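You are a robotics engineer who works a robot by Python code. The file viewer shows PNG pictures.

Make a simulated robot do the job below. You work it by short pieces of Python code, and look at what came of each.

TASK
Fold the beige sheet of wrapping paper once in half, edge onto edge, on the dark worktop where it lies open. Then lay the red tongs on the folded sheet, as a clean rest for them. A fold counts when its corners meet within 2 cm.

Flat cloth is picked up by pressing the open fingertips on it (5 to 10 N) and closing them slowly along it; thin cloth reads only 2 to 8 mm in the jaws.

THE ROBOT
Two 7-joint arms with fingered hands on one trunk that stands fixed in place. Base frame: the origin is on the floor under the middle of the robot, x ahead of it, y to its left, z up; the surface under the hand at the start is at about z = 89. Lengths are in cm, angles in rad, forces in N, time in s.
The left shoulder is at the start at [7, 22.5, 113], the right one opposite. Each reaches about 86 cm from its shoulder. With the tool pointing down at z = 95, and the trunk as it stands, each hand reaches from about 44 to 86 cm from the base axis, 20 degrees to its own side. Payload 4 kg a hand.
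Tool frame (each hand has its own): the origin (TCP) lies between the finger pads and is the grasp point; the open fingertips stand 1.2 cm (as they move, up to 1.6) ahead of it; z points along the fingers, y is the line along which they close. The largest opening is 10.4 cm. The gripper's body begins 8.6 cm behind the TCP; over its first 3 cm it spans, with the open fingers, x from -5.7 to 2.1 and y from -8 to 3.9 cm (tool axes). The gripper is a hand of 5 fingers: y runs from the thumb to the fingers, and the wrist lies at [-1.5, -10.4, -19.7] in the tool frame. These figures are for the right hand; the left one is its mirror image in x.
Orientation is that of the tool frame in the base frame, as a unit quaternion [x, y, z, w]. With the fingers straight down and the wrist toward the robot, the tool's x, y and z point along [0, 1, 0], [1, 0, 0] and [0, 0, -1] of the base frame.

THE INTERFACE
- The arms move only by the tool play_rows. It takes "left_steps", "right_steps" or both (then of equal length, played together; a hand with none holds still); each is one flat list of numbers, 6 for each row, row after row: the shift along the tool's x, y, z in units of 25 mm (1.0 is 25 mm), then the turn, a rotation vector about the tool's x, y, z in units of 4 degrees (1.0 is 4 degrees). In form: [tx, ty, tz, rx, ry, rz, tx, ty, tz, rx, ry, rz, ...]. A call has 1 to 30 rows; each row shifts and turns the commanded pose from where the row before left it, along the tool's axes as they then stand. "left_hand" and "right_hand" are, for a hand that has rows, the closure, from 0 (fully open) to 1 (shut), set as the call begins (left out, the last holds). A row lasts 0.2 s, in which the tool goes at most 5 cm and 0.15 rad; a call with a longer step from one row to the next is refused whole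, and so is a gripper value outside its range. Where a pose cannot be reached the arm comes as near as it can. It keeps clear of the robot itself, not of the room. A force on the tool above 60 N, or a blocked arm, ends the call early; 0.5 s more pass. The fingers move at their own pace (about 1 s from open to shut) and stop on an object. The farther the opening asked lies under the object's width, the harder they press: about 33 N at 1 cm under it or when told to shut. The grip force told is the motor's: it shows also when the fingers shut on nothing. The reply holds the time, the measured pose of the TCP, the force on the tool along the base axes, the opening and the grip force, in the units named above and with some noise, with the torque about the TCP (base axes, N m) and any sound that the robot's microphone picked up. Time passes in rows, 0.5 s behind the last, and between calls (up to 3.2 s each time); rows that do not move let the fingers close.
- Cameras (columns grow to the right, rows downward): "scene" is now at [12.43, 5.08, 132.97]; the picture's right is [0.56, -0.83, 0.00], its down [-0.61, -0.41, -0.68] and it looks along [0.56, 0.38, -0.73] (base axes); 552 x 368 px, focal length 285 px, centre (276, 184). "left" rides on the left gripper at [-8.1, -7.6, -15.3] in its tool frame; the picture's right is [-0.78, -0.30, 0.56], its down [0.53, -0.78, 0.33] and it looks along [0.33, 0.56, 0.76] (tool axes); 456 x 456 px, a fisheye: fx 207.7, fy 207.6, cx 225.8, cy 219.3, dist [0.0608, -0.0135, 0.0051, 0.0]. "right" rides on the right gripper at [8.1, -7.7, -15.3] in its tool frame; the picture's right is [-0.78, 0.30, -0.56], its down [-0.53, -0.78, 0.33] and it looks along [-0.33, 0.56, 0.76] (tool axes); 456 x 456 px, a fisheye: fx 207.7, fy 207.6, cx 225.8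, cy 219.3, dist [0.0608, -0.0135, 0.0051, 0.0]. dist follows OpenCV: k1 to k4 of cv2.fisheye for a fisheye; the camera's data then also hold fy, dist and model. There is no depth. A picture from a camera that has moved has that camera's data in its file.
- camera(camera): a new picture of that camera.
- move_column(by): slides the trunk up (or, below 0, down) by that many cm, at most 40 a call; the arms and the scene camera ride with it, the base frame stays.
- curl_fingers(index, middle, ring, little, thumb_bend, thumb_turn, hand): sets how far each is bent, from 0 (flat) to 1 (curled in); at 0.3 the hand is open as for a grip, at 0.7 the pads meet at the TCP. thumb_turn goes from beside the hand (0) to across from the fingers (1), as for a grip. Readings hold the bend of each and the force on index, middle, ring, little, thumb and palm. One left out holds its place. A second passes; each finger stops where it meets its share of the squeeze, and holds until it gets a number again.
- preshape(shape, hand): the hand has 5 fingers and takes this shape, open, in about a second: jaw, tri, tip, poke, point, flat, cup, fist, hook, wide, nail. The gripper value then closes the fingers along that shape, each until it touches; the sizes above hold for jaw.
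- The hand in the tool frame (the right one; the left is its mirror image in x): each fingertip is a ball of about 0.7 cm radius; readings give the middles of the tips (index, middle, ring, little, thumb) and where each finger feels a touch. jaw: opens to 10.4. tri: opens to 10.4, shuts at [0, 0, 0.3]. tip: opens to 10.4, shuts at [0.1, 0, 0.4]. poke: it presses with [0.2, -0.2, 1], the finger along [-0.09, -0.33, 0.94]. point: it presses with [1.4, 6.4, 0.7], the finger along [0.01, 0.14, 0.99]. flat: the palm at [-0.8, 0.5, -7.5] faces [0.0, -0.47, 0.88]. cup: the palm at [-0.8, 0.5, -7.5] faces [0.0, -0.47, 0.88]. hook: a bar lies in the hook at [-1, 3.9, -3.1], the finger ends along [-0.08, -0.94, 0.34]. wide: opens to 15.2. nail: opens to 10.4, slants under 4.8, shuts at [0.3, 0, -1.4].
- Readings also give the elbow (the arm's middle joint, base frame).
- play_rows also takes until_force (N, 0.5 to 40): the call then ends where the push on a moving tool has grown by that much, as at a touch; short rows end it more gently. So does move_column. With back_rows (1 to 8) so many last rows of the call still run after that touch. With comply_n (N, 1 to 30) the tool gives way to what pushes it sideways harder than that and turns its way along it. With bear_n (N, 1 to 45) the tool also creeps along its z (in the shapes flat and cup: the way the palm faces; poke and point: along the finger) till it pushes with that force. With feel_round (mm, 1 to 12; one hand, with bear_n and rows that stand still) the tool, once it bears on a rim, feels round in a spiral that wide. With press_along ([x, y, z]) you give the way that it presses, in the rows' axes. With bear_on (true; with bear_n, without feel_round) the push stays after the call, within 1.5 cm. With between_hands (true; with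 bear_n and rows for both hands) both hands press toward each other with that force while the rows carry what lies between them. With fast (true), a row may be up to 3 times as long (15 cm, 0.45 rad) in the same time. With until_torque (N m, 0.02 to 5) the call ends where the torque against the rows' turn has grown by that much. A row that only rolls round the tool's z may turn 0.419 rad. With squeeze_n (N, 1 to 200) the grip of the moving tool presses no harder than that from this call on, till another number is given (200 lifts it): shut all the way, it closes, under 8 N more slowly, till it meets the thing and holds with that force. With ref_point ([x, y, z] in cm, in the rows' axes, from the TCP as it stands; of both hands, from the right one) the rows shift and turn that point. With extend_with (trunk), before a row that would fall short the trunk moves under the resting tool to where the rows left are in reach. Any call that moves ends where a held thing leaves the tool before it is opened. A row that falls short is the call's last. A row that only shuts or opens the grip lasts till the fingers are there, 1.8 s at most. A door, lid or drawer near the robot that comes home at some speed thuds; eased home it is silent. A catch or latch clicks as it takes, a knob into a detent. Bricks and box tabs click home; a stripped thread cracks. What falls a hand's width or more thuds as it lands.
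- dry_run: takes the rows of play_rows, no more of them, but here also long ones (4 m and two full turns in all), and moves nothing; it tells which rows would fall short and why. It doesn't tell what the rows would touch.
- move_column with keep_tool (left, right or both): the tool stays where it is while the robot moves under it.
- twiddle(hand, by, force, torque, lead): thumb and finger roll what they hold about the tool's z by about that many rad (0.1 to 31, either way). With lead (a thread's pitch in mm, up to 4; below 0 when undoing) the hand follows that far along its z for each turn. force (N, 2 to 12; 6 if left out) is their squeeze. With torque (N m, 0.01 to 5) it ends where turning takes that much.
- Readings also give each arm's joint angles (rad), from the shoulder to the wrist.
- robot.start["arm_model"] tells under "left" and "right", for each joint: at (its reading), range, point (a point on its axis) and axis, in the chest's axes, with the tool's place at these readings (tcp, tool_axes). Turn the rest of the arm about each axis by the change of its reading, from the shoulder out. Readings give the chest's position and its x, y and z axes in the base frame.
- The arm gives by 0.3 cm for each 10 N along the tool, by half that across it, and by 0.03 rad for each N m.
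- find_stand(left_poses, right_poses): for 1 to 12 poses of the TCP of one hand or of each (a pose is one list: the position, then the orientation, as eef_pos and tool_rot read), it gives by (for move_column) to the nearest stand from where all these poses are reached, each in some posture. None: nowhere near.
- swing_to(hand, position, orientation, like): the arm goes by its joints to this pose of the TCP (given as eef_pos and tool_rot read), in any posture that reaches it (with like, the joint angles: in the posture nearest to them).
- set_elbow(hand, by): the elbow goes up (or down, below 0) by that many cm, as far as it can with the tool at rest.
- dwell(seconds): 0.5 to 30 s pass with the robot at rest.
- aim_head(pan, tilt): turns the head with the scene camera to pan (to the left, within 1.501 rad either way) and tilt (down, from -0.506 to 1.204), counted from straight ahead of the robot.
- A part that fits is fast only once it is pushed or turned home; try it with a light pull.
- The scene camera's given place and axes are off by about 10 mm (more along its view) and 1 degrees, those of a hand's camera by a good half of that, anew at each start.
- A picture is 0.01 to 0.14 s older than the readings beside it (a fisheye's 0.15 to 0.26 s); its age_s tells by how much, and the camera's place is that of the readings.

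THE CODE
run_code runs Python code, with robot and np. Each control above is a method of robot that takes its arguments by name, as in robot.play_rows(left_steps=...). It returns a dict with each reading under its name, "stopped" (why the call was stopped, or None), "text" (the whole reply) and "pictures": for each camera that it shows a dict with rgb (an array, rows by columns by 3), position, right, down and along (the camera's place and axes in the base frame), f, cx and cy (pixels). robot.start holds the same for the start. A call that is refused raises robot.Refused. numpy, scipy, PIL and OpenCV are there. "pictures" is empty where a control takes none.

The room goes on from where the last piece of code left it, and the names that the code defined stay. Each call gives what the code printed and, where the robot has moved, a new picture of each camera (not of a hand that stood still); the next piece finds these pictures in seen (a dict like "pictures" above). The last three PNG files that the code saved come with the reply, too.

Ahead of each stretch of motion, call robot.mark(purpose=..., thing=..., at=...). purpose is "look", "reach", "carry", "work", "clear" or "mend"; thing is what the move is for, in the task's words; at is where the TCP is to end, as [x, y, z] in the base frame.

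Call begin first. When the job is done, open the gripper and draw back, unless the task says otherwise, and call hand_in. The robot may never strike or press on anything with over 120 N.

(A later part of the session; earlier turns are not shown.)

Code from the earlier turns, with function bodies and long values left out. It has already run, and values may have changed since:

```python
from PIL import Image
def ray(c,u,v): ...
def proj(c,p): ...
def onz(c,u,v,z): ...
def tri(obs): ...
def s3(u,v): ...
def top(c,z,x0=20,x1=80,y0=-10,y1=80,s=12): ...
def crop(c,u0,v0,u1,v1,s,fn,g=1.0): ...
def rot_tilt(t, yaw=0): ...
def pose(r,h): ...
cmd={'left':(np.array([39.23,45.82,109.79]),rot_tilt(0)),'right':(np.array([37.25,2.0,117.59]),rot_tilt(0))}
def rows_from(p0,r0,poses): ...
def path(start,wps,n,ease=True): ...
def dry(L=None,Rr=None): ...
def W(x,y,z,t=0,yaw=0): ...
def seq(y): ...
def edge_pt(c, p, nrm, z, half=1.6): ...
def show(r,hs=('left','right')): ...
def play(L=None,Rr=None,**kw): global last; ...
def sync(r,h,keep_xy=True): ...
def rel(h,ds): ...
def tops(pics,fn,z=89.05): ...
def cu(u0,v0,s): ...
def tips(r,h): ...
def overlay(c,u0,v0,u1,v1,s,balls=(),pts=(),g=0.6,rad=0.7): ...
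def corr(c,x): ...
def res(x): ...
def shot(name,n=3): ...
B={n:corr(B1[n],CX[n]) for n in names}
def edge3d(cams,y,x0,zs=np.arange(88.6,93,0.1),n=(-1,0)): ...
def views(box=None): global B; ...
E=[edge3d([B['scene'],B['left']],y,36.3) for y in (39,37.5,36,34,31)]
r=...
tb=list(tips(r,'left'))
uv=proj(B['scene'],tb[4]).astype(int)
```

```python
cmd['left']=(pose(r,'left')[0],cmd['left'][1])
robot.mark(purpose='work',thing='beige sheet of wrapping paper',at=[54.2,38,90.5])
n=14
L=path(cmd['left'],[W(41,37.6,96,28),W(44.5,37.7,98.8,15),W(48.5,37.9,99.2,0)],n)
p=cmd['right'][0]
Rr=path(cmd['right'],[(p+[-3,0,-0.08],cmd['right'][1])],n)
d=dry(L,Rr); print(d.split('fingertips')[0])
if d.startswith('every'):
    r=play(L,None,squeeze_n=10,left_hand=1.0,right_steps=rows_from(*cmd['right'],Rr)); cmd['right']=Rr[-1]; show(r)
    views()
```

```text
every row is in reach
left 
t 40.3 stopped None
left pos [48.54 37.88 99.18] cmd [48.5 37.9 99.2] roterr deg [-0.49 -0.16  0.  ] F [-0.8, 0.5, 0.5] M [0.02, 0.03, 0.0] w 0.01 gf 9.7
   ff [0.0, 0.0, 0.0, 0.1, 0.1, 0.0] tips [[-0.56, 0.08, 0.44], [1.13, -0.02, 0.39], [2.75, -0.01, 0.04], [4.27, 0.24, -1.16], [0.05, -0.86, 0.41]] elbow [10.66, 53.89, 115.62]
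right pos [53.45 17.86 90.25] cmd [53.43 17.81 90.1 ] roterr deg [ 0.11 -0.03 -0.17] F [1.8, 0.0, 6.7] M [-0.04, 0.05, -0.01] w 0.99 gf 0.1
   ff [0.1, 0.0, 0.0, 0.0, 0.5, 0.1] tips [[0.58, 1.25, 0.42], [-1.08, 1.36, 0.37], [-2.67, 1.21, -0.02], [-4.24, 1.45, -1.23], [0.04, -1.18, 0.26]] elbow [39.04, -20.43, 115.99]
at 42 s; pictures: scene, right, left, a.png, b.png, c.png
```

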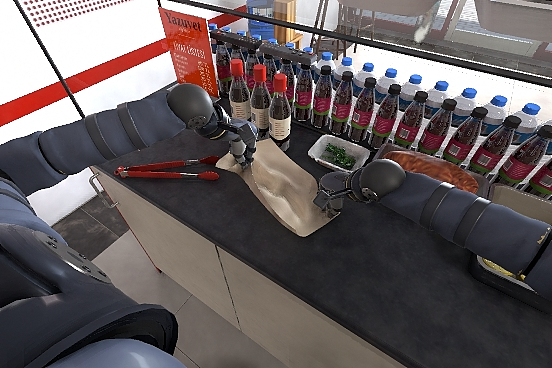

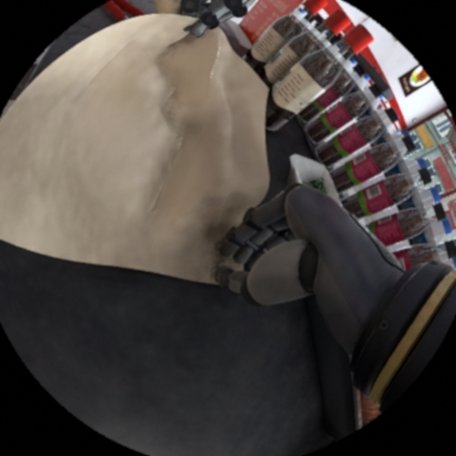

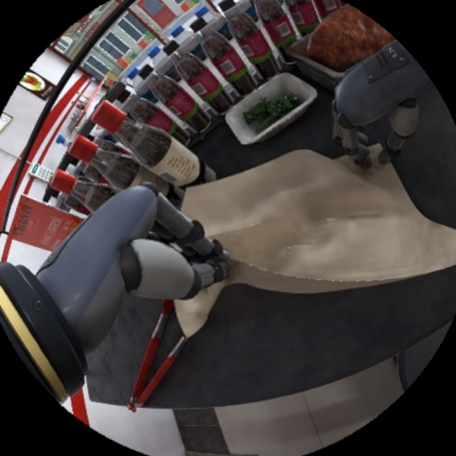

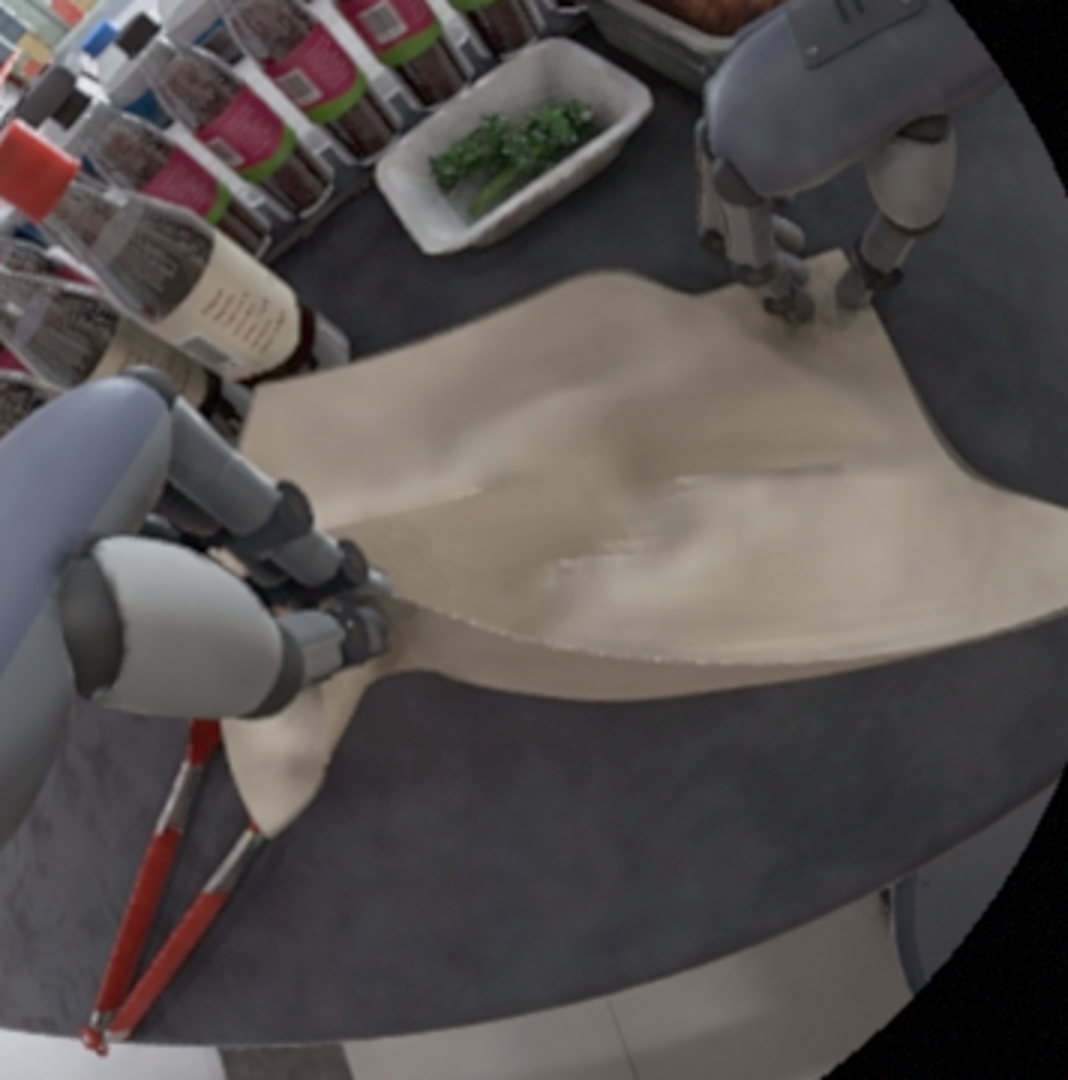

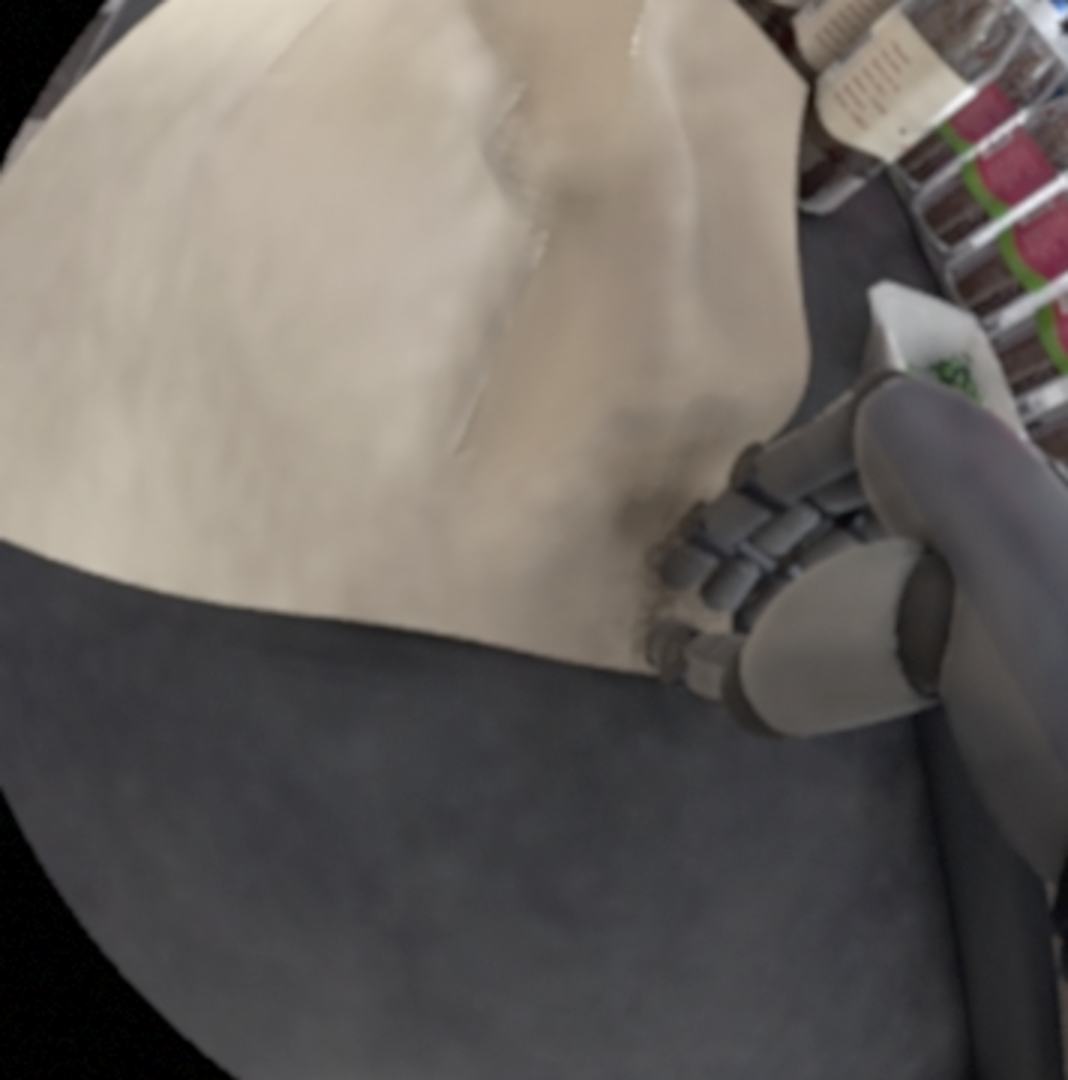

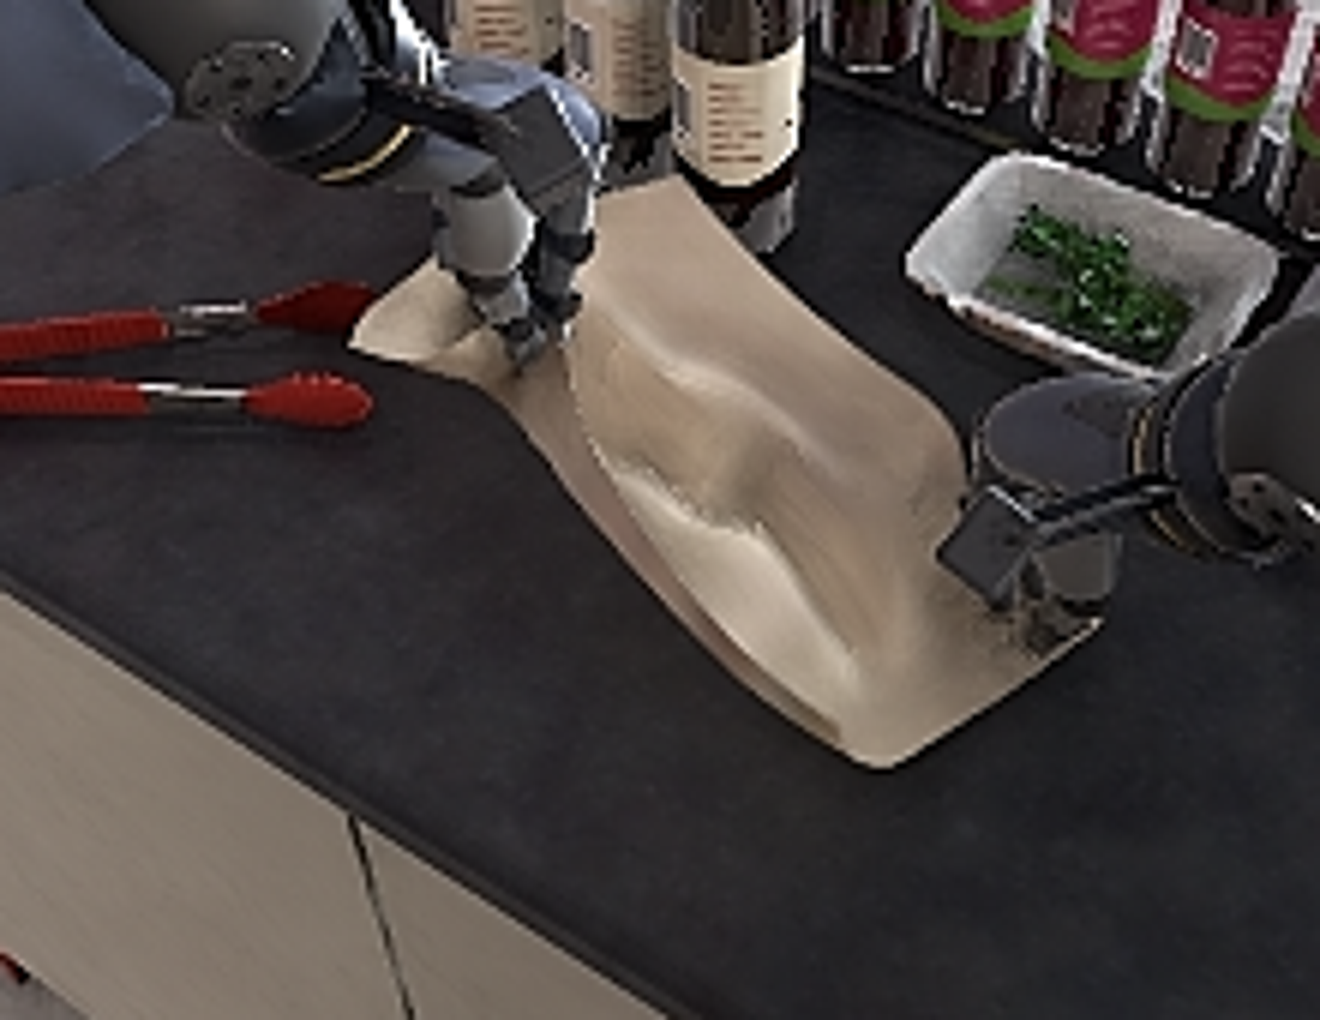

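```python
def maps():
    uv=proj(B['scene'],np.array([47,31,92.])).astype(int)
    return cu(max(0,uv[0]-110),max(0,uv[1]-90),6),cu(100,60,3),cu(0,60,3)
fs,fl,fr_=maps()
print('FL',tri([(B['scene'],*fs(678,175)),(B['left'],*fl(255,387)),(B['right'],*fr_(808,92))]))
print('NL',tri([(B['scene'],*fs(347,345)),(B['left'],*fl(268,838))]))
print('FR',tri([(B['scene'],*fs(1102,622)),(B['left'],*fl(840,250))]))
print('farwave',tri([(B['scene'],*fs(945,420)),(B['left'],*fl(605,270)),(B['right'],*fr_(808,385))]))
print('NR?',[onz(B['scene'],*fs(840,730),z) for z in (92,95,98)])
cmd['right']=(pose(r,'right')[0],cmd['right'][1])
for x,y,yaw in [(52,24,70),(52,24,80),(52,24,90),(52,27,80),(52,27,90),(50,30,90),(48,30,90),(48,33,90)]:
    print(x,y,yaw,dry(None,[W(53,19,94,0,60),W(x,y,94,0,yaw),W(x,y,90.1,0,yaw)]).split('fingertips')[0].replace('\n',' '))
print(r['right_joint angles'],r['left_joint angles'])
```

```text
FL (array([65.03, 42.6 , 93.93]), [array([ 0.4, -0.5]), array([ 0.3, -0.7]), array([-1.7, -0.5])])
NL (array([ 42.9 ,  42.48, 100.04]), [array([0.4, 0.5]), array([-1.8,  0.3])])
FR (array([55.3 , 15.37, 88.92]), [array([-0.2,  0.2]), array([-0.1, -0.6])])
farwave (array([59.41, 25.04, 91.97]), [array([ 0.1, -0.6]), array([ 0.2, -1.4]), array([-2.7, -0.1])])
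NR? [array([43.2 , 20.67, 92.  ]), array([41.4 , 19.78, 95.  ]), array([39.61, 18.89, 98.  ])]
52 24 70 right hand would fall short: row 2, 3 (row 2: joint 7 at its end (1 is at the shoulder); short by 0.9 cm and 0.035 rad; another posture of the arm reaches the last pose; with extend_with the robot looks for a place from which the rows are in reach) right 
52 24 80 right hand would fall short: row 2, 3 (row 2: joint 7 at its end (1 is at the shoulder); short by 3.1 cm and 0.209 rad; another posture of the arm reaches the last pose; with extend_with the robot looks for a place from which the rows are in reach) right 
52 24 90 right hand would fall short: row 2, 3 (row 2: joint 7 at its end (1 is at the shoulder); short by 3.8 cm and 0.384 rad; another posture of the arm reaches the last pose; with extend_with the robot looks for a place from which the rows are in reach) right 
52 27 80 right hand would fall short: row 2, 3 (row 2: joint 7 at its end (1 is at the shoulder); short by 5.0 cm and 0.227 rad; another posture of the arm reaches the last pose; with extend_with the robot looks for a place from which the rows are in reach) right 
52 27 90 right hand would fall short: row 2, 3 (row 2: joint 7 at its end (1 is at the shoulder); short by 6.0 cm and 0.384 rad; the last pose is in reach with the trunk moved by -5.0 cm; with extend_with the robot looks for a place from which the rows are in reach) right 
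50 30 90 right hand would fall short: row 2, 3 (row 2: joint 7 at its end (1 is at the shoulder); short by 8.2 cm and 0.367 rad; no clear posture reaches the last pose from here; it does with the tool turned by [0.192, -0.192, 0.0] rad about the base axes; with extend_with the robot looks for a place from which the rows are in reach) right 
48 30 90 right hand would fall short: row 2, 3 (row 2: joint 7 at its end (1 is at the shoulder); short by 8.3 cm and 0.349 rad; the last pose is in reach with the trunk moved by -10.0 cm; with extend_with the robot looks for a place from which the rows are in reach) right 
48 33 90 right hand would fall short: row 2, 3 (row 2: joint 7 at its end (1 is at the shoulder); short by 10.3 cm and 0.367 rad; no clear posture reaches the last pose from here; it does with the tool turned by [0.367, -0.367, 0.0] rad about the base axes; with extend_with the robot looks for a place from which the rows are in reach) right 
[1.304, -0.005, -1.684, 1.257, -2.082, 0.787, -2.66] [0.195, 1.278, -0.22, 2.075, 0.963, -1.145, 0.606]
at 42 s; pictures: scene
```

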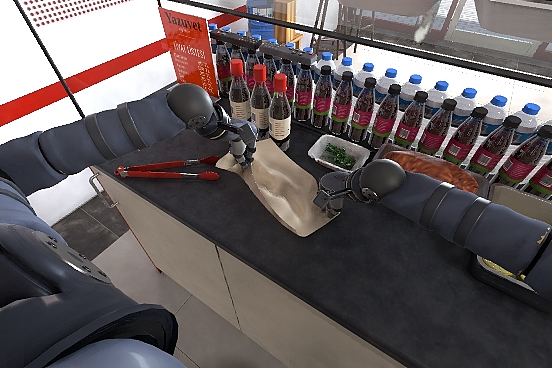

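```python
cmd['left']=(pose(r,'left')[0],rot_tilt(0))
robot.mark(purpose='mend',thing='beige sheet of wrapping paper',at=[38.0,36.5,92.3])
n=13
L=path(cmd['left'],[W(44.0,37.5,98.4,15),W(40.3,37,95.6,27),W(38.0,36.5,92.3,33)],n)
p=cmd['right'][0]
Rr=path(cmd['right'],[(p+[3,-1,0],cmd['right'][1])],n)
d=dry(L,Rr); print(d.split('fingertips')[0])
if d.startswith('every'):
    r=play(L,Rr); show(r)
    views()
```

```text
every row is in reach
left 
t 45.6 stopped None
left pos [38.09 36.52 92.37] cmd [38.  36.5 92.3] roterr deg [-0.21 -0.13 -0.15] F [0.2, -1.0, 1.0] M [0.02, -0.03, -0.01] w 0.01 gf 10.1
   ff [0.0, 0.0, 0.0, 0.0, 0.0, 0.0] tips [[-0.55, 0.08, 0.32], [1.13, -0.02, 0.39], [2.75, -0.01, 0.04], [4.27, 0.24, -1.16], [-0.05, -1.01, 0.4]] elbow [-12.4, 39.59, 104.3]
right pos [56.32 17.01 90.29] cmd [56.45 16.86 90.25] roterr deg [ 0.18  0.18 -0.02] F [-1.8, 1.9, 6.0] M [-0.05, 0.08, -0.01] w 0.91 gf 0.0
   ff [0.0, 0.0, 0.1, 0.0, 0.7, 0.1] tips [[0.58, 1.13, 0.35], [-1.08, 1.36, 0.37], [-2.67, 1.21, -0.02], [-4.24, 1.45, -1.23], [0.04, -1.18, 0.26]] elbow [38.54, -20.19, 116.11]
at 46 s; pictures: scene, right, left, a.png, b.png, c.png
```

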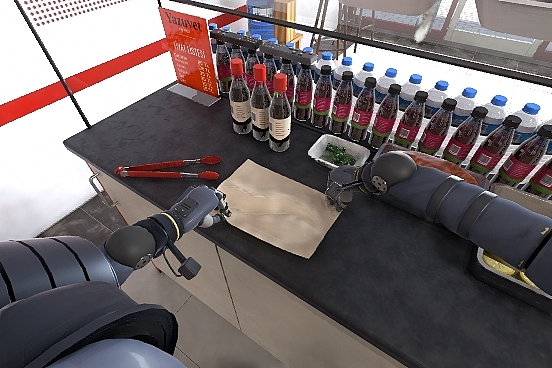

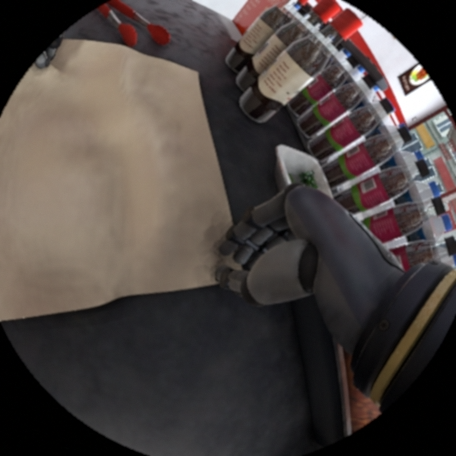

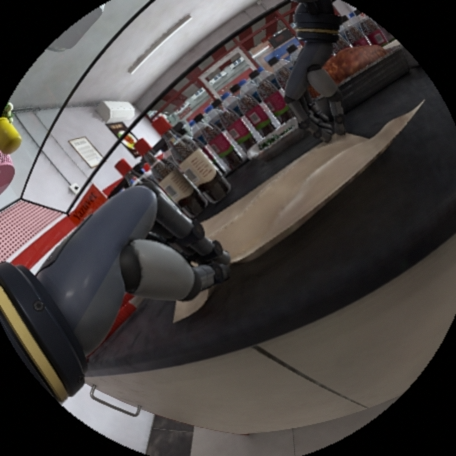

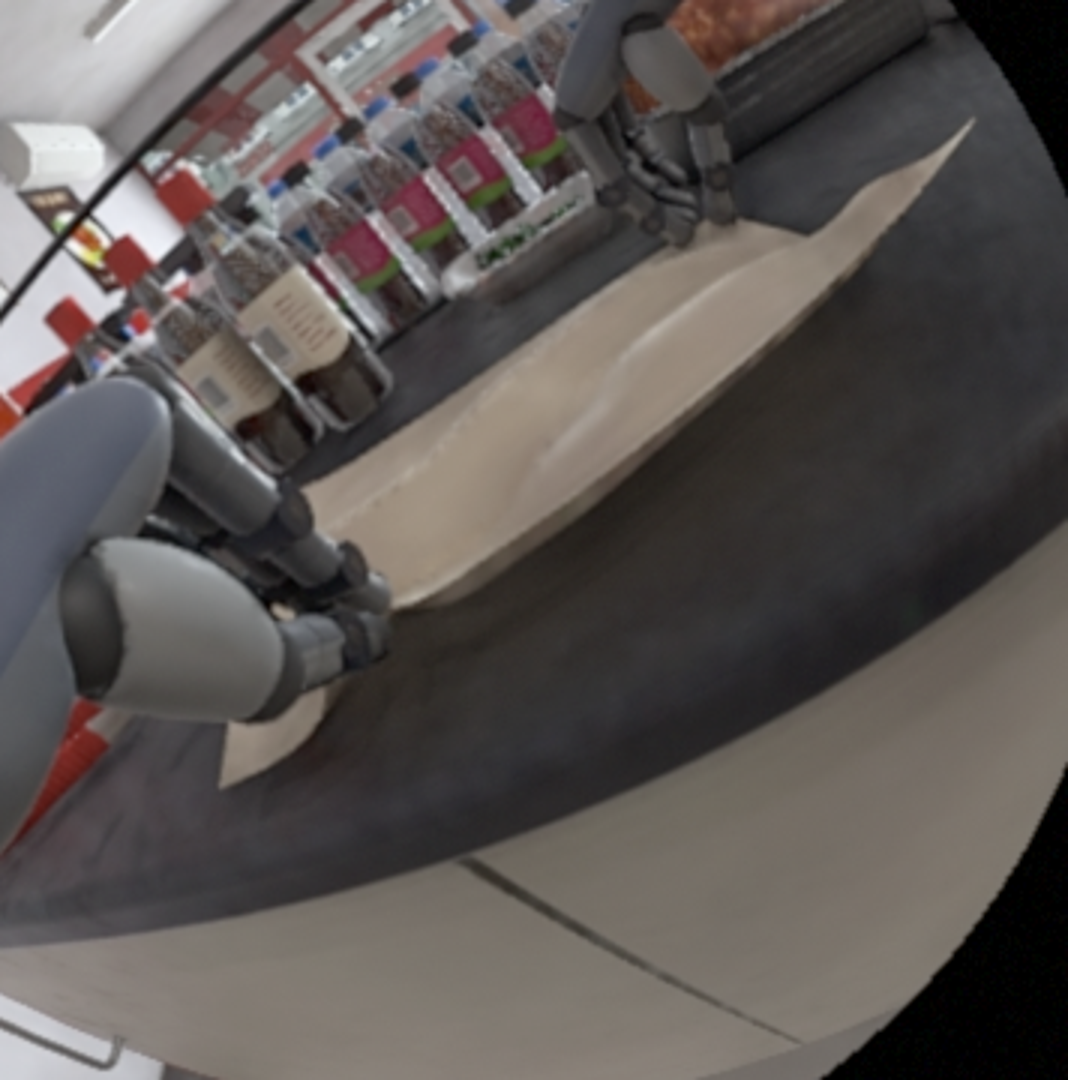

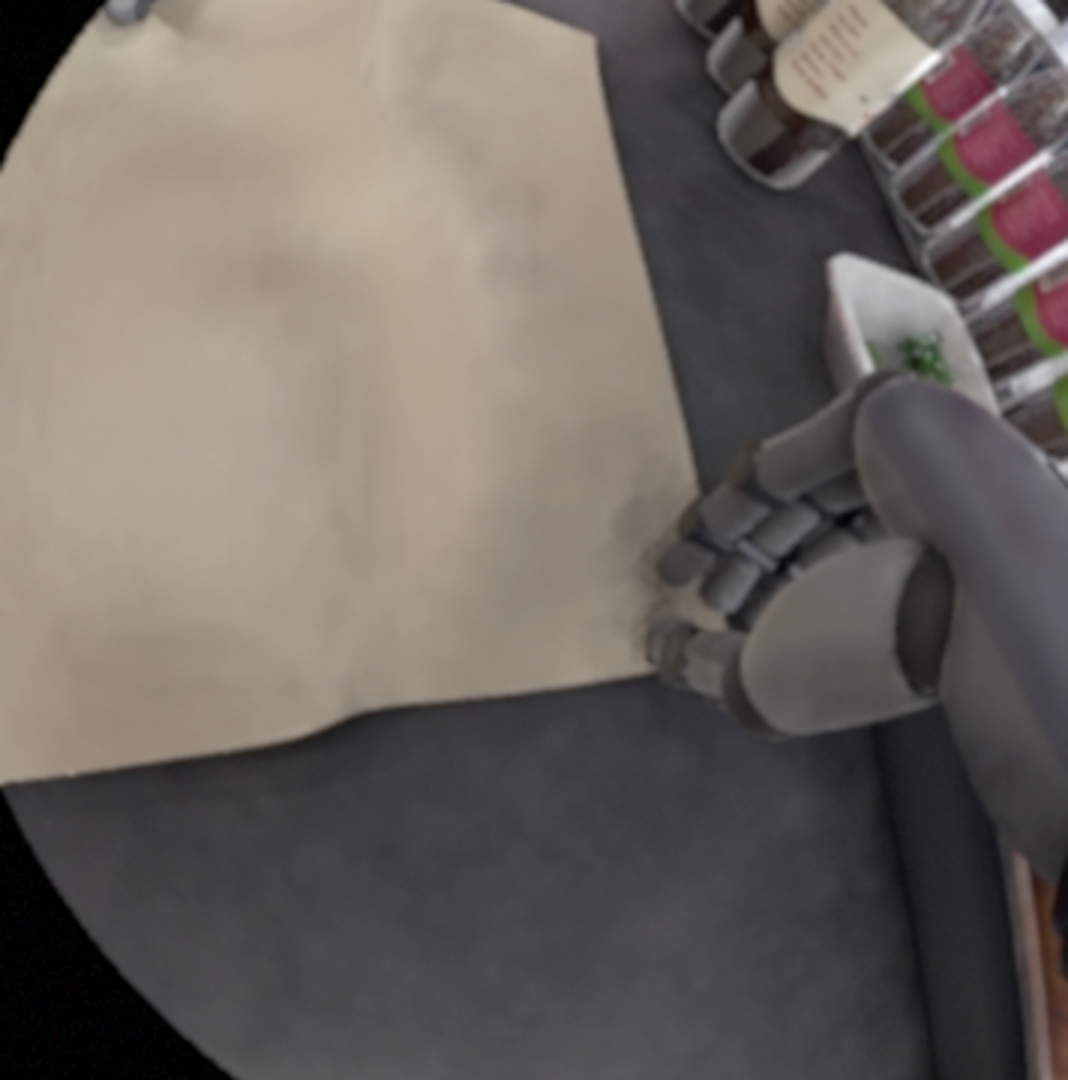

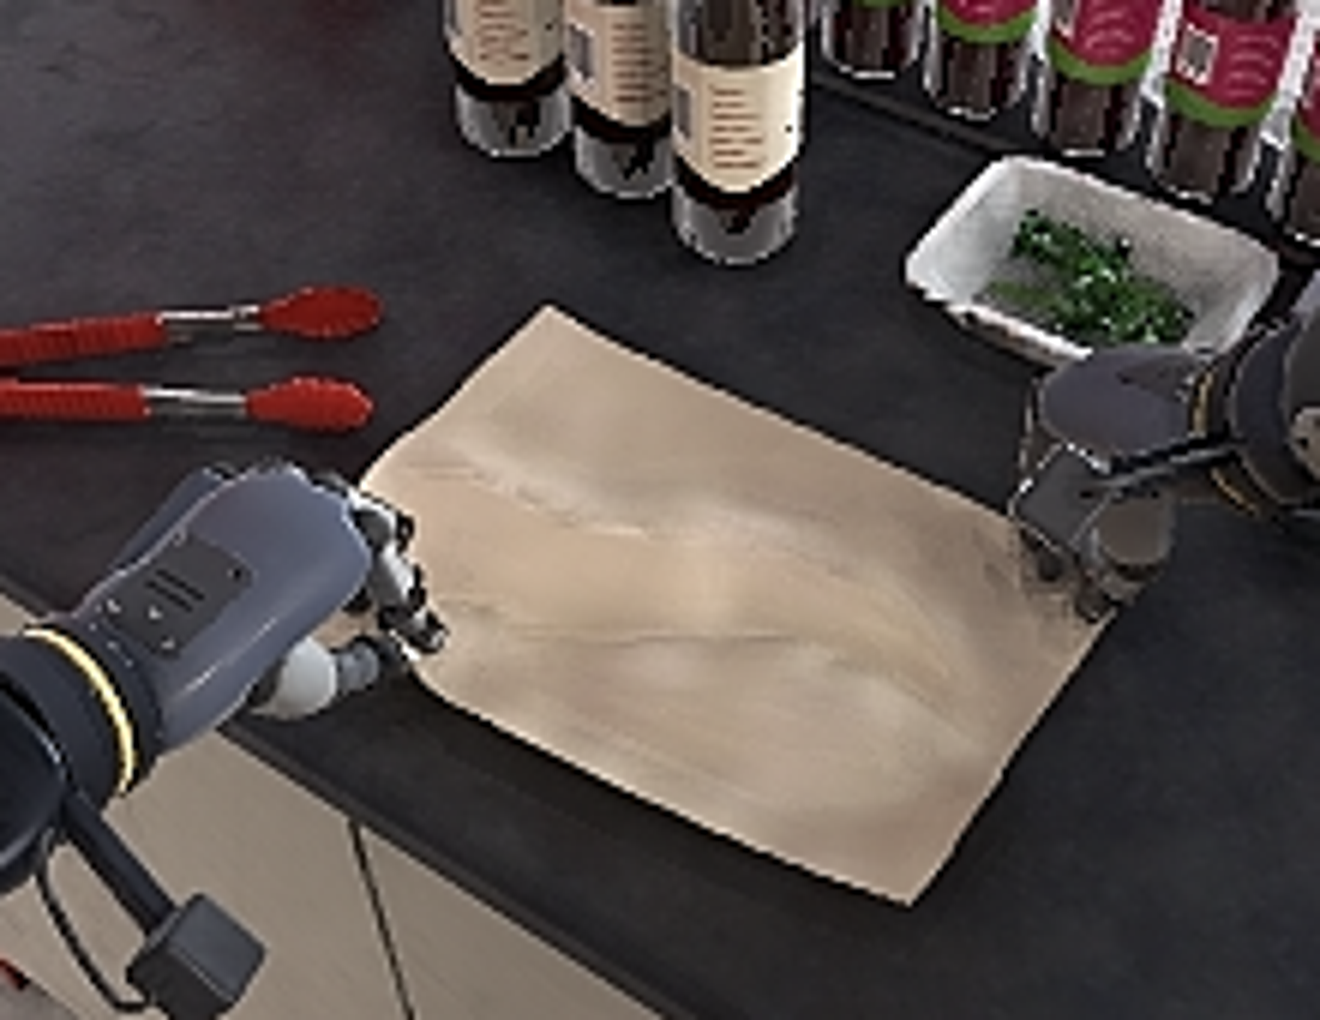

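```python
cmd['left']=(pose(r,'left')[0],cmd['left'][1]); cmd['right']=(pose(r,'right')[0]-[0,0,0.15],cmd['right'][1])
L=[cmd['left']]+path(cmd['left'],[W(36.6,36.5,92.3,33),W(35.4,36.7,93.0,33),W(35.6,37.3,96,28)],6,ease=False)
p,q=cmd['right']
Rr=[(p,q)]*3+path(cmd['right'],[W(55.8,17.2,94.0,0,50)],4)
sv=dict(cmd); d=dry(L,Rr); cmd.update(left=L[-1],right=Rr[-1])
L2=path(cmd['left'],[W(41,39.5,98.3,14),W(47.5,41.6,95,0)],11); R2=path(cmd['right'],[W(51.5,18.5,96.2,0,25),W(47.5,19.5,95,0,0)],11)
d2=dry(L2,R2) if False else ''
cmd.update(sv)
d=dry(L+L2,Rr+R2); print(d.split('fingertips')[0])
for x,t in [(52,45),(50,45),(48,40),(46,35)]:
    s=lambda y:[W(47.5,y,96),W(47.5,y,90.2),W(50,y,98,15),W(x+3,y,99,t),W(x,y,92,t),W(x-4,y,94,t)]
    print(x,t,dry([W(36,37,96,28)]+s(41.6),[W(55,17,95,0,40)]+s(19.5)).split('fingertips')[0].replace('\n',' '))
if d.startswith('every'):
    r=play(L,Rr,left_hand=0.7)
    robot.mark(purpose='reach',thing='beige sheet of wrapping paper',at=[47.5,41.6,90.2])
    r=play(L2,R2,left_hand=0.0,right_hand=0.0); show(r)
    views()
```

```text
every row is in reach
left 
52 45 right hand would fall short: row 5, 6, 7 (row 5: the arm would meet the robot's body; short by 0.4 cm and 0.035 rad; the last pose is in reach with the trunk moved by -5.0 cm; with extend_with the robot looks for a place from which the rows are in reach) left 
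50 45 right hand would fall short: row 6, 7 (row 6: the arm would meet the robot's body; short by 7.4 cm and 0.052 rad; the last pose is in reach with the trunk moved by -10.0 cm; with extend_with the robot looks for a place from which the rows are in reach) left 
48 40 right hand would fall short: row 6, 7 (row 6: the arm would meet the robot's body; short by 6.3 cm and 0.0 rad; the last pose is in reach with the trunk moved by -25.0 cm; with extend_with the robot looks for a place from which the rows are in reach) left 
46 35 right hand would fall short: row 6, 7 (row 6: the arm would meet the robot's body; short by 3.5 cm and 0.0 rad; the last pose is in reach with the trunk moved by -25.0 cm; with extend_with the robot looks for a place from which the rows are in reach) left 
t 51.7 stopped None
left pos [47.41 41.74 94.94] cmd [47.5 41.6 95. ] roterr deg [-0.16  0.32  0.08] F [0.2, -0.3, -0.3] M [0.02, -0.04, 0.02] w 9.64 gf 0.1
   ff [0.1, 0.0, 0.0, 0.0, 0.2, 0.0] tips [[-0.61, 5.77, 0.29], [1.11, 5.89, 0.42], [2.76, 5.94, 0.04], [4.35, 5.7, -1.9], [0.0, -5.9, 0.16]] elbow [12.28, 54.52, 129.18]
right pos [47.69 19.13 94.73] cmd [47.5 19.5 95. ] roterr deg [0.08 0.24 0.  ] F [0.1, -0.4, 0.2] M [0.05, 0.01, 0.01] w 10.21 gf 0.1
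   ff [0.1, 0.1, 0.2, 0.0, 0.0, 0.1] tips [[0.65, 5.91, 0.3], [-1.08, 5.87, 0.41], [-2.71, 5.93, 0.01], [-4.23, 5.35, -1.79], [0.03, -6.03, 0.09]] elbow [38.04, -13.2, 117.37]
at 54 s; pictures: scene, right, left, a.png, b.png, c.png
```

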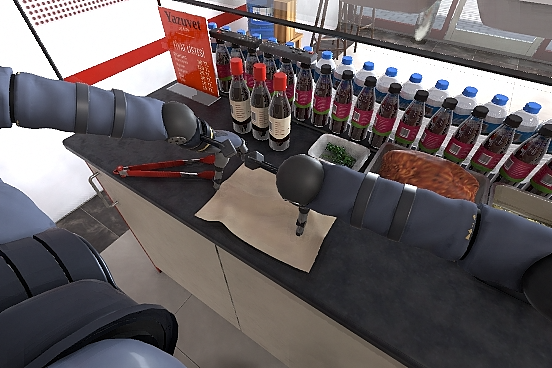

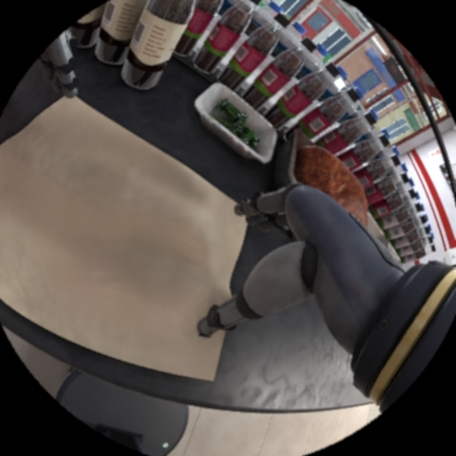

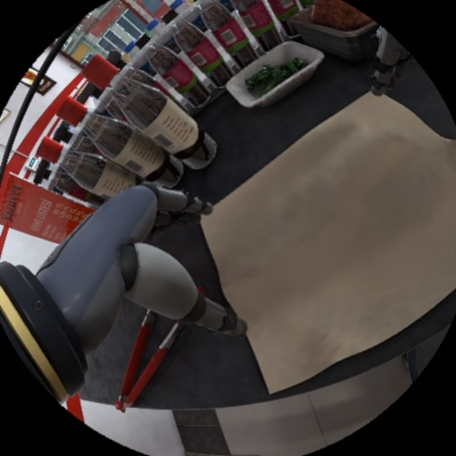

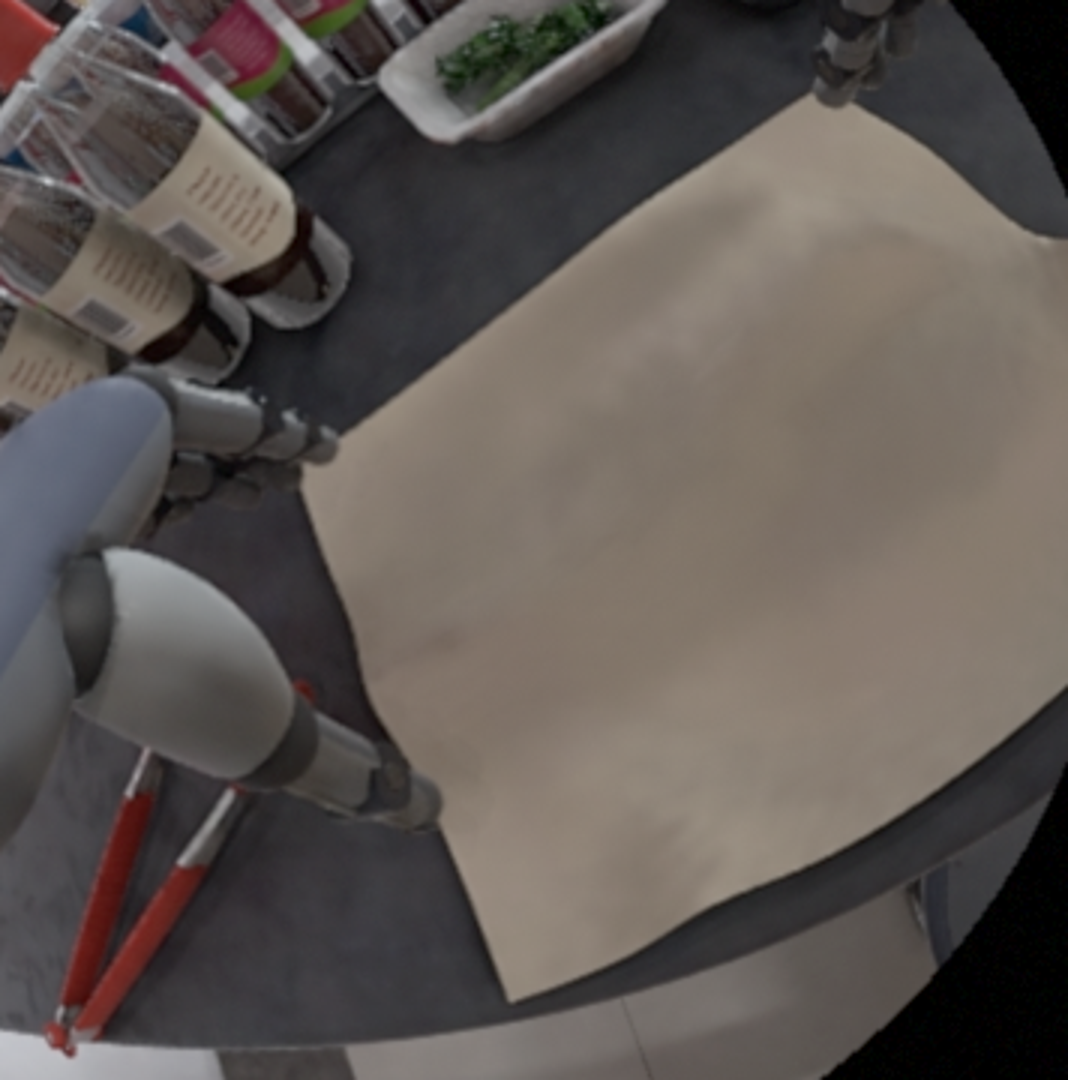

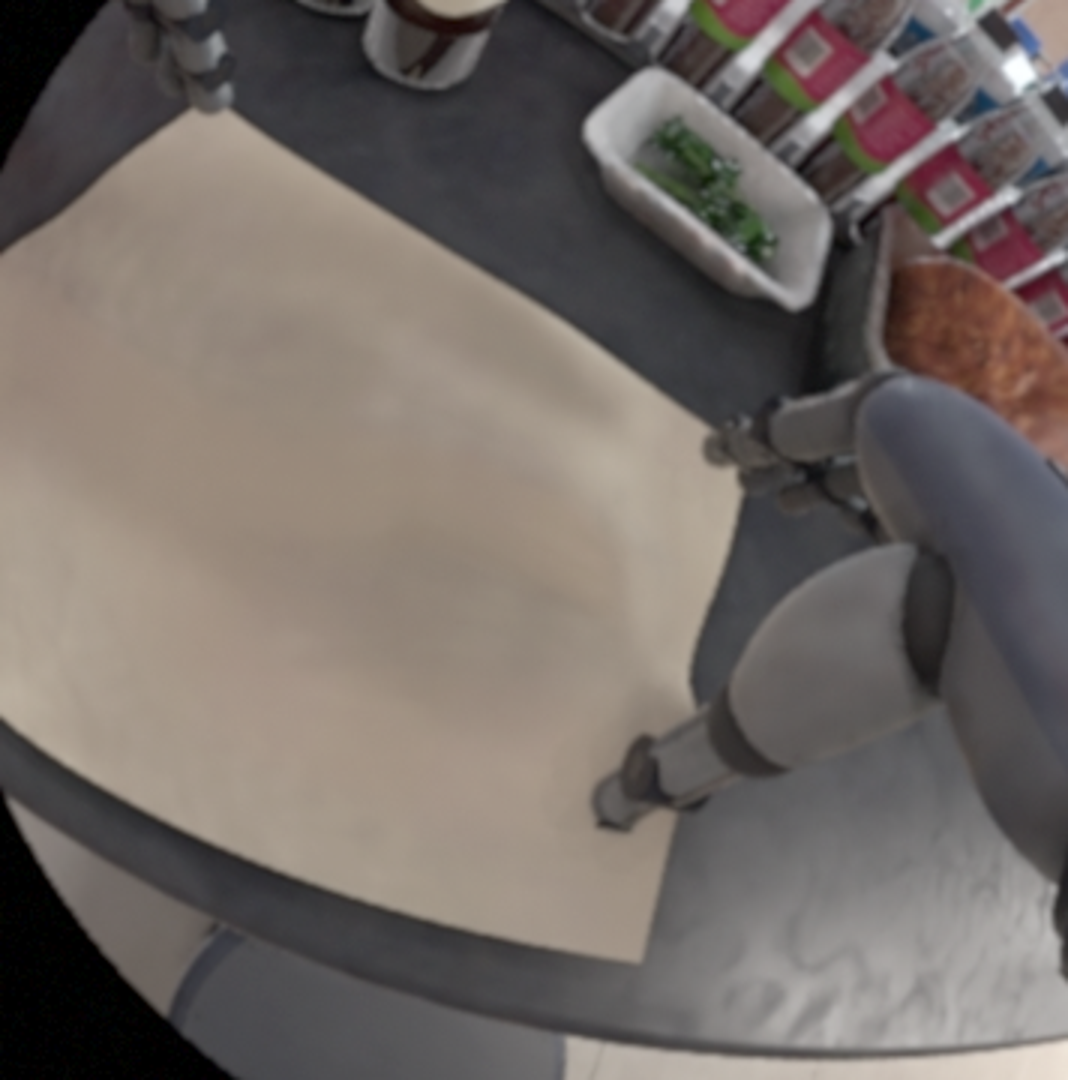

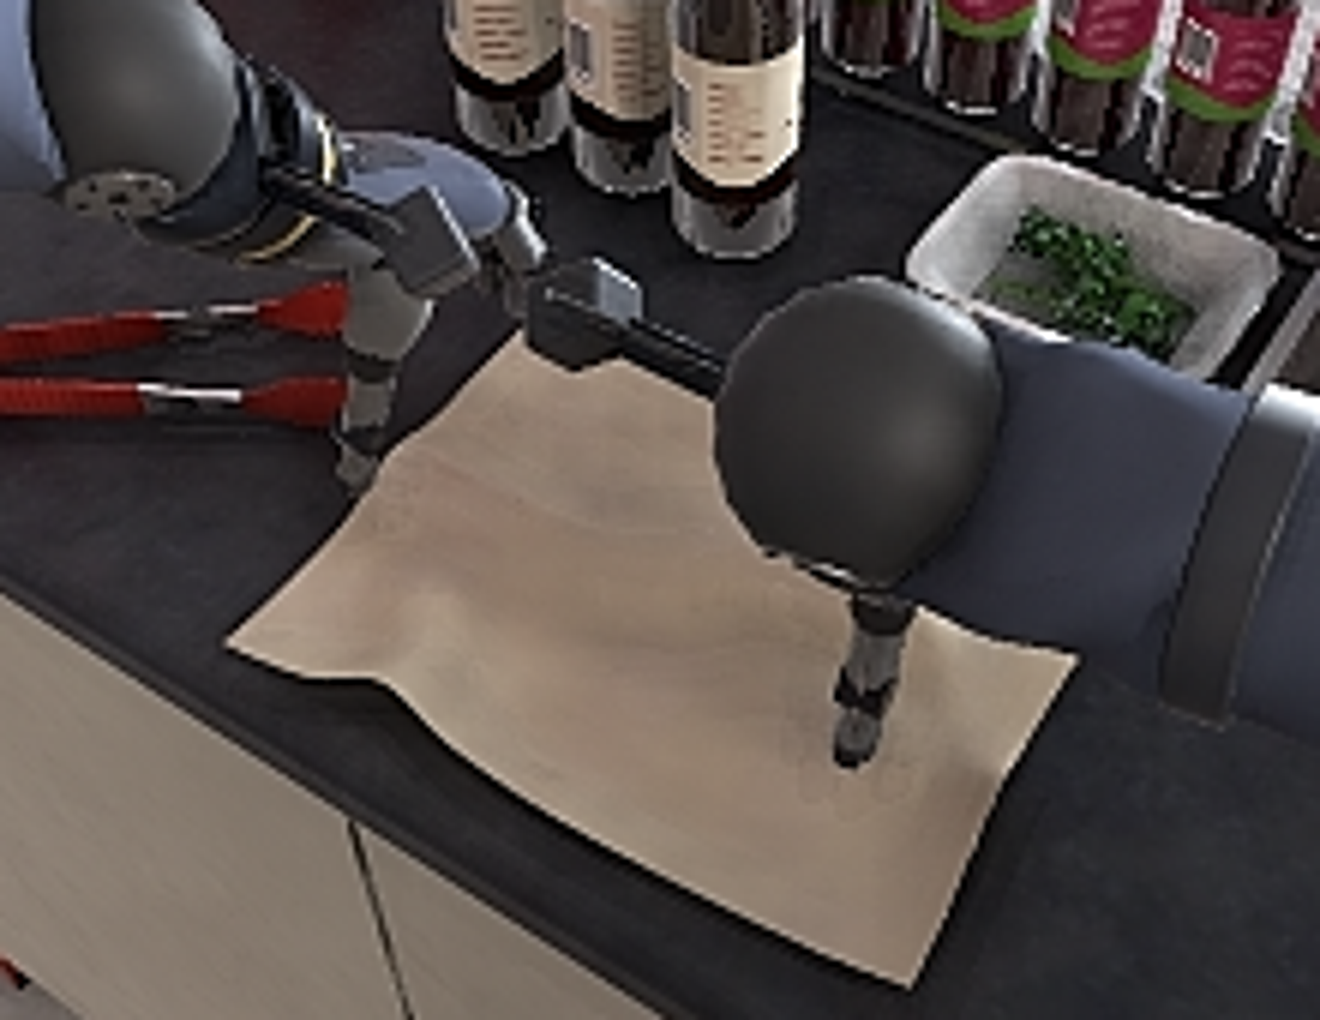

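```python
fs,fl,fr_=maps()
print('NL',tri([(B['scene'],*fs(224,645)),(B['left'],*fl(511,1003))]))
print('NR',tri([(B['scene'],*fs(911,988)),(B['right'],*fr_(641,963))]))
for y in (43,41,38,30): print('near L',edge3d([B['scene'],B['left']],y,35.3))
for y in (26,22,19): print('near R',edge3d([B['scene'],B['right']],y,35.8))
for y in (42,36,30,24,20): print('far',y,[edge_pt(B[k],(58.3,y),(1,0),89.2,2.0) for k in ('left','right')])
Image.fromarray(np.vstack([top(B['left'],89.2,28,64,10,60,14),top(B['right'],89.2,28,64,10,60,14)])).save('b.png')
cmd['left']=(pose(r,'left')[0],rot_tilt(0)); cmd['right']=(pose(r,'right')[0],rot_tilt(0))
for dn in (12,18,24):
  for x,t in [(52,45),(50,45),(48,40),(46,35)]:
    s=lambda y:[W(47,y,95+dn),W(47,y,90.2+dn),W(50,y,98+dn,15),W(x+3,y,99+dn,t),W(x,y,92+dn,t),W(x-4,y,94+dn,t)]
    print(dn,x,t,dry(s(41.2),s(19)).split('fingertips')[0].replace('\n',' ')[:150])
```

```text
NL (array([34.48, 43.44, 90.14]), [array([0.4, 0.2]), array([-0.9,  0.6])])
NR (array([36.62, 13.97, 90.59]), [array([-0.,  0.]), array([0.1, 0. ])])
near L [35.14 43.   89.    0.74]
near L [35.55 41.   89.    0.92]
near L None
near L [35.65 30.   89.8   0.  ]
near R [35.55 26.   90.    0.03]
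near R [35.91 22.   89.9   0.03]
near R [36.16 19.   90.    0.01]
far 42 [array([57.72, 42.  ]), array([57.63, 42.  ])]
far 36 [array([57.95, 36.  ]), array([57.92, 36.  ])]
far 30 [array([58.4, 30. ]), array([58.42, 30.  ])]
far 24 [array([58.67, 24.  ]), array([58.77, 24.  ])]
far 20 [array([58.6, 20. ]), array([58.7, 20. ])]
12 52 45 every row is in reach left 
12 50 45 every row is in reach left 
12 48 40 every row is in reach left 
12 46 35 every row is in reach left 
18 52 45 every row is in reach left 
18 50 45 every row is in reach left 
18 48 40 every row is in reach left 
18 46 35 every row is in reach left 
24 52 45 every row is in reach left 
24 50 45 every row is in reach left 
24 48 40 every row is in reach left 
24 46 35 every row is in reach left
at 59 s; pictures: scene, b.png
```

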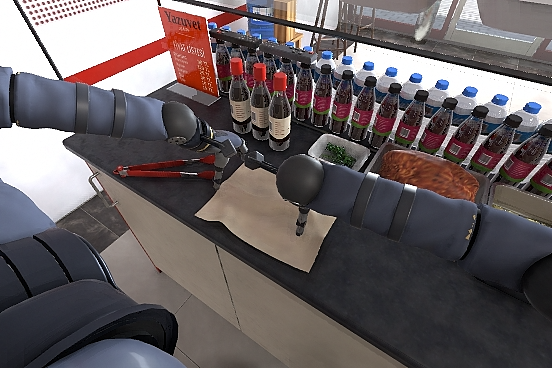

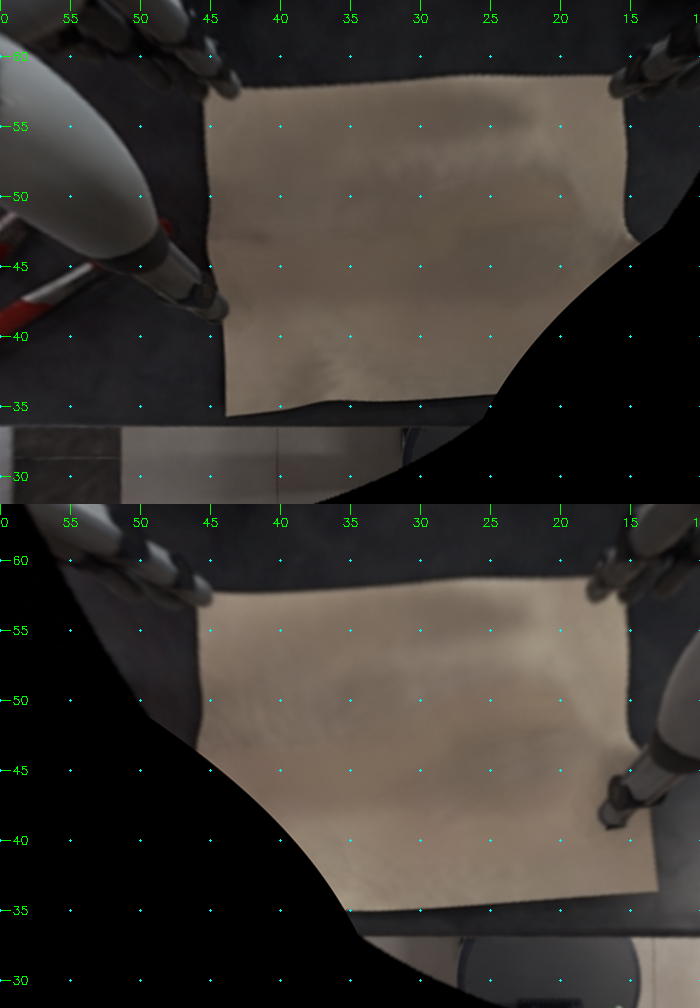

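```python
robot.mark(purpose='reach',thing='beige sheet of wrapping paper',at=[46.2,40.6,90.2])
r=robot.move_column(by=-12,keep_tool='both')
for h in cmd: cmd[h]=pose(r,h)
show(r)
L=path(cmd['left'],[W(46.3,40.7,92.5,0,3),W(46.2,40.6,90.7,0,3)],6); Rr=path(cmd['right'],[W(47.4,18.6,92.5,0,3),W(47.4,18.6,90.7,0,3)],6)
r=play(L,Rr,left_hand=0.03,right_hand=0.03); show(r)
dl=np.array([46.2,40.6,0])-pose(r,'left')[0]*[1,1,0]; dr=np.array([47.4,18.6,0])-pose(r,'right')[0]*[1,1,0]
r=play(rel('left',[dl+(0,0,-0.3),dl+(0,0,-0.5),dl+(0,0,-0.5),dl+(0,0,-0.5)]),rel('right',[dr+(0,0,-0.3),dr+(0,0,-0.5),dr+(0,0,-0.5),dr+(0,0,-0.5)]),bear_n=5); show(r)
views()
```

```text
t 61.6 stopped None
left pos [47.31 41.84 94.82] cmd [47.31 41.84 94.82] roterr deg [0. 0. 0.] F [0.2, -0.6, -0.1] M [0.01, -0.02, -0.02] w 9.64 gf 0.1
   ff [0.0, 0.1, 0.1, 0.0, 0.0, 0.0] tips [[-0.61, 5.77, 0.29], [1.11, 5.89, 0.42], [2.76, 5.94, 0.04], [4.35, 5.7, -1.9], [0.0, -5.9, 0.16]] elbow [9.35, 53.74, 123.49]
right pos [47.7  19.18 94.75] cmd [47.7  19.18 94.75] roterr deg [0. 0. 0.] F [-0.1, -0.8, 0.1] M [0.02, 0.0, 0.03] w 10.21 gf 0.2
   ff [0.0, 0.1, 0.0, 0.1, 0.0, 0.1] tips [[0.65, 5.91, 0.3], [-1.08, 5.87, 0.41], [-2.71, 5.93, 0.01], [-4.23, 5.35, -1.79], [0.06, -6.0, 0.14]] elbow [38.86, -13.26, 111.56]
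t 63.3 stopped None
left pos [46.32 40.43 90.69] cmd [46.2 40.6 90.7] roterr deg [-0.07 -0.25 -0.08] F [0.7, 0.4, -0.3] M [0.02, 0.03, 0.02] w 9.35 gf 0.0
   ff [0.0, 0.0, 0.0, 0.0, 0.0, 0.1] tips [[-0.58, 5.69, 0.22], [1.07, 5.88, 0.39], [2.85, 5.78, 0.02], [4.3, 5.64, -1.77], [-0.12, -5.77, 0.16]] elbow [9.68, 54.13, 120.77]
right pos [47.42 18.66 90.64] cmd [47.4 18.6 90.7] roterr deg [ 0.33 -0.15 -0.08] F [-0.1, -0.1, 0.1] M [0.0, 0.02, 0.0] w 9.64 gf 0.1
   ff [0.0, 0.0, 0.0, 0.0, 0.0, 0.0] tips [[0.64, 5.68, 0.33], [-1.02, 5.79, 0.36], [-2.71, 5.76, 0.01], [-4.25, 5.47, -1.81], [-0.02, -5.79, 0.19]] elbow [38.79, -14.12, 110.98]
t 64.7 stopped None
left pos [46.24 40.69 90.12] cmd [46.08 40.77 90.2 ] roterr deg [ 0.27 -0.89 -0.16] F [-1.8, 1.0, 6.5] M [0.05, -0.21, 0.03] w 9.58 gf 0.1
   ff [0.0, 0.0, 0.0, 0.1, 0.0, 0.0] tips [[-0.58, 5.69, 0.22], [1.12, 5.64, 0.42], [2.85, 5.78, 0.02], [4.3, 5.64, -1.77], [-0.12, -5.77, 0.16]] elbow [9.25, 54.26, 120.18]
right pos [47.31 18.63 90.09] cmd [47.38 18.54 90.2 ] roterr deg [ 0.43 -0.88 -0.08] F [-0.5, 1.4, 5.4] M [-0.03, -0.25, -0.01] w 9.79 gf 0.0
   ff [0.1, 0.0, 0.0, 0.1, 0.1, 0.1] tips [[0.64, 5.68, 0.33], [-1.02, 5.79, 0.36], [-2.71, 5.76, 0.01], [-4.25, 5.47, -1.81], [-0.02, -5.79, 0.19]] elbow [38.9, -14.46, 110.38]
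at 65 s; pictures: scene, right, left, a.png, b.png, c.png
```

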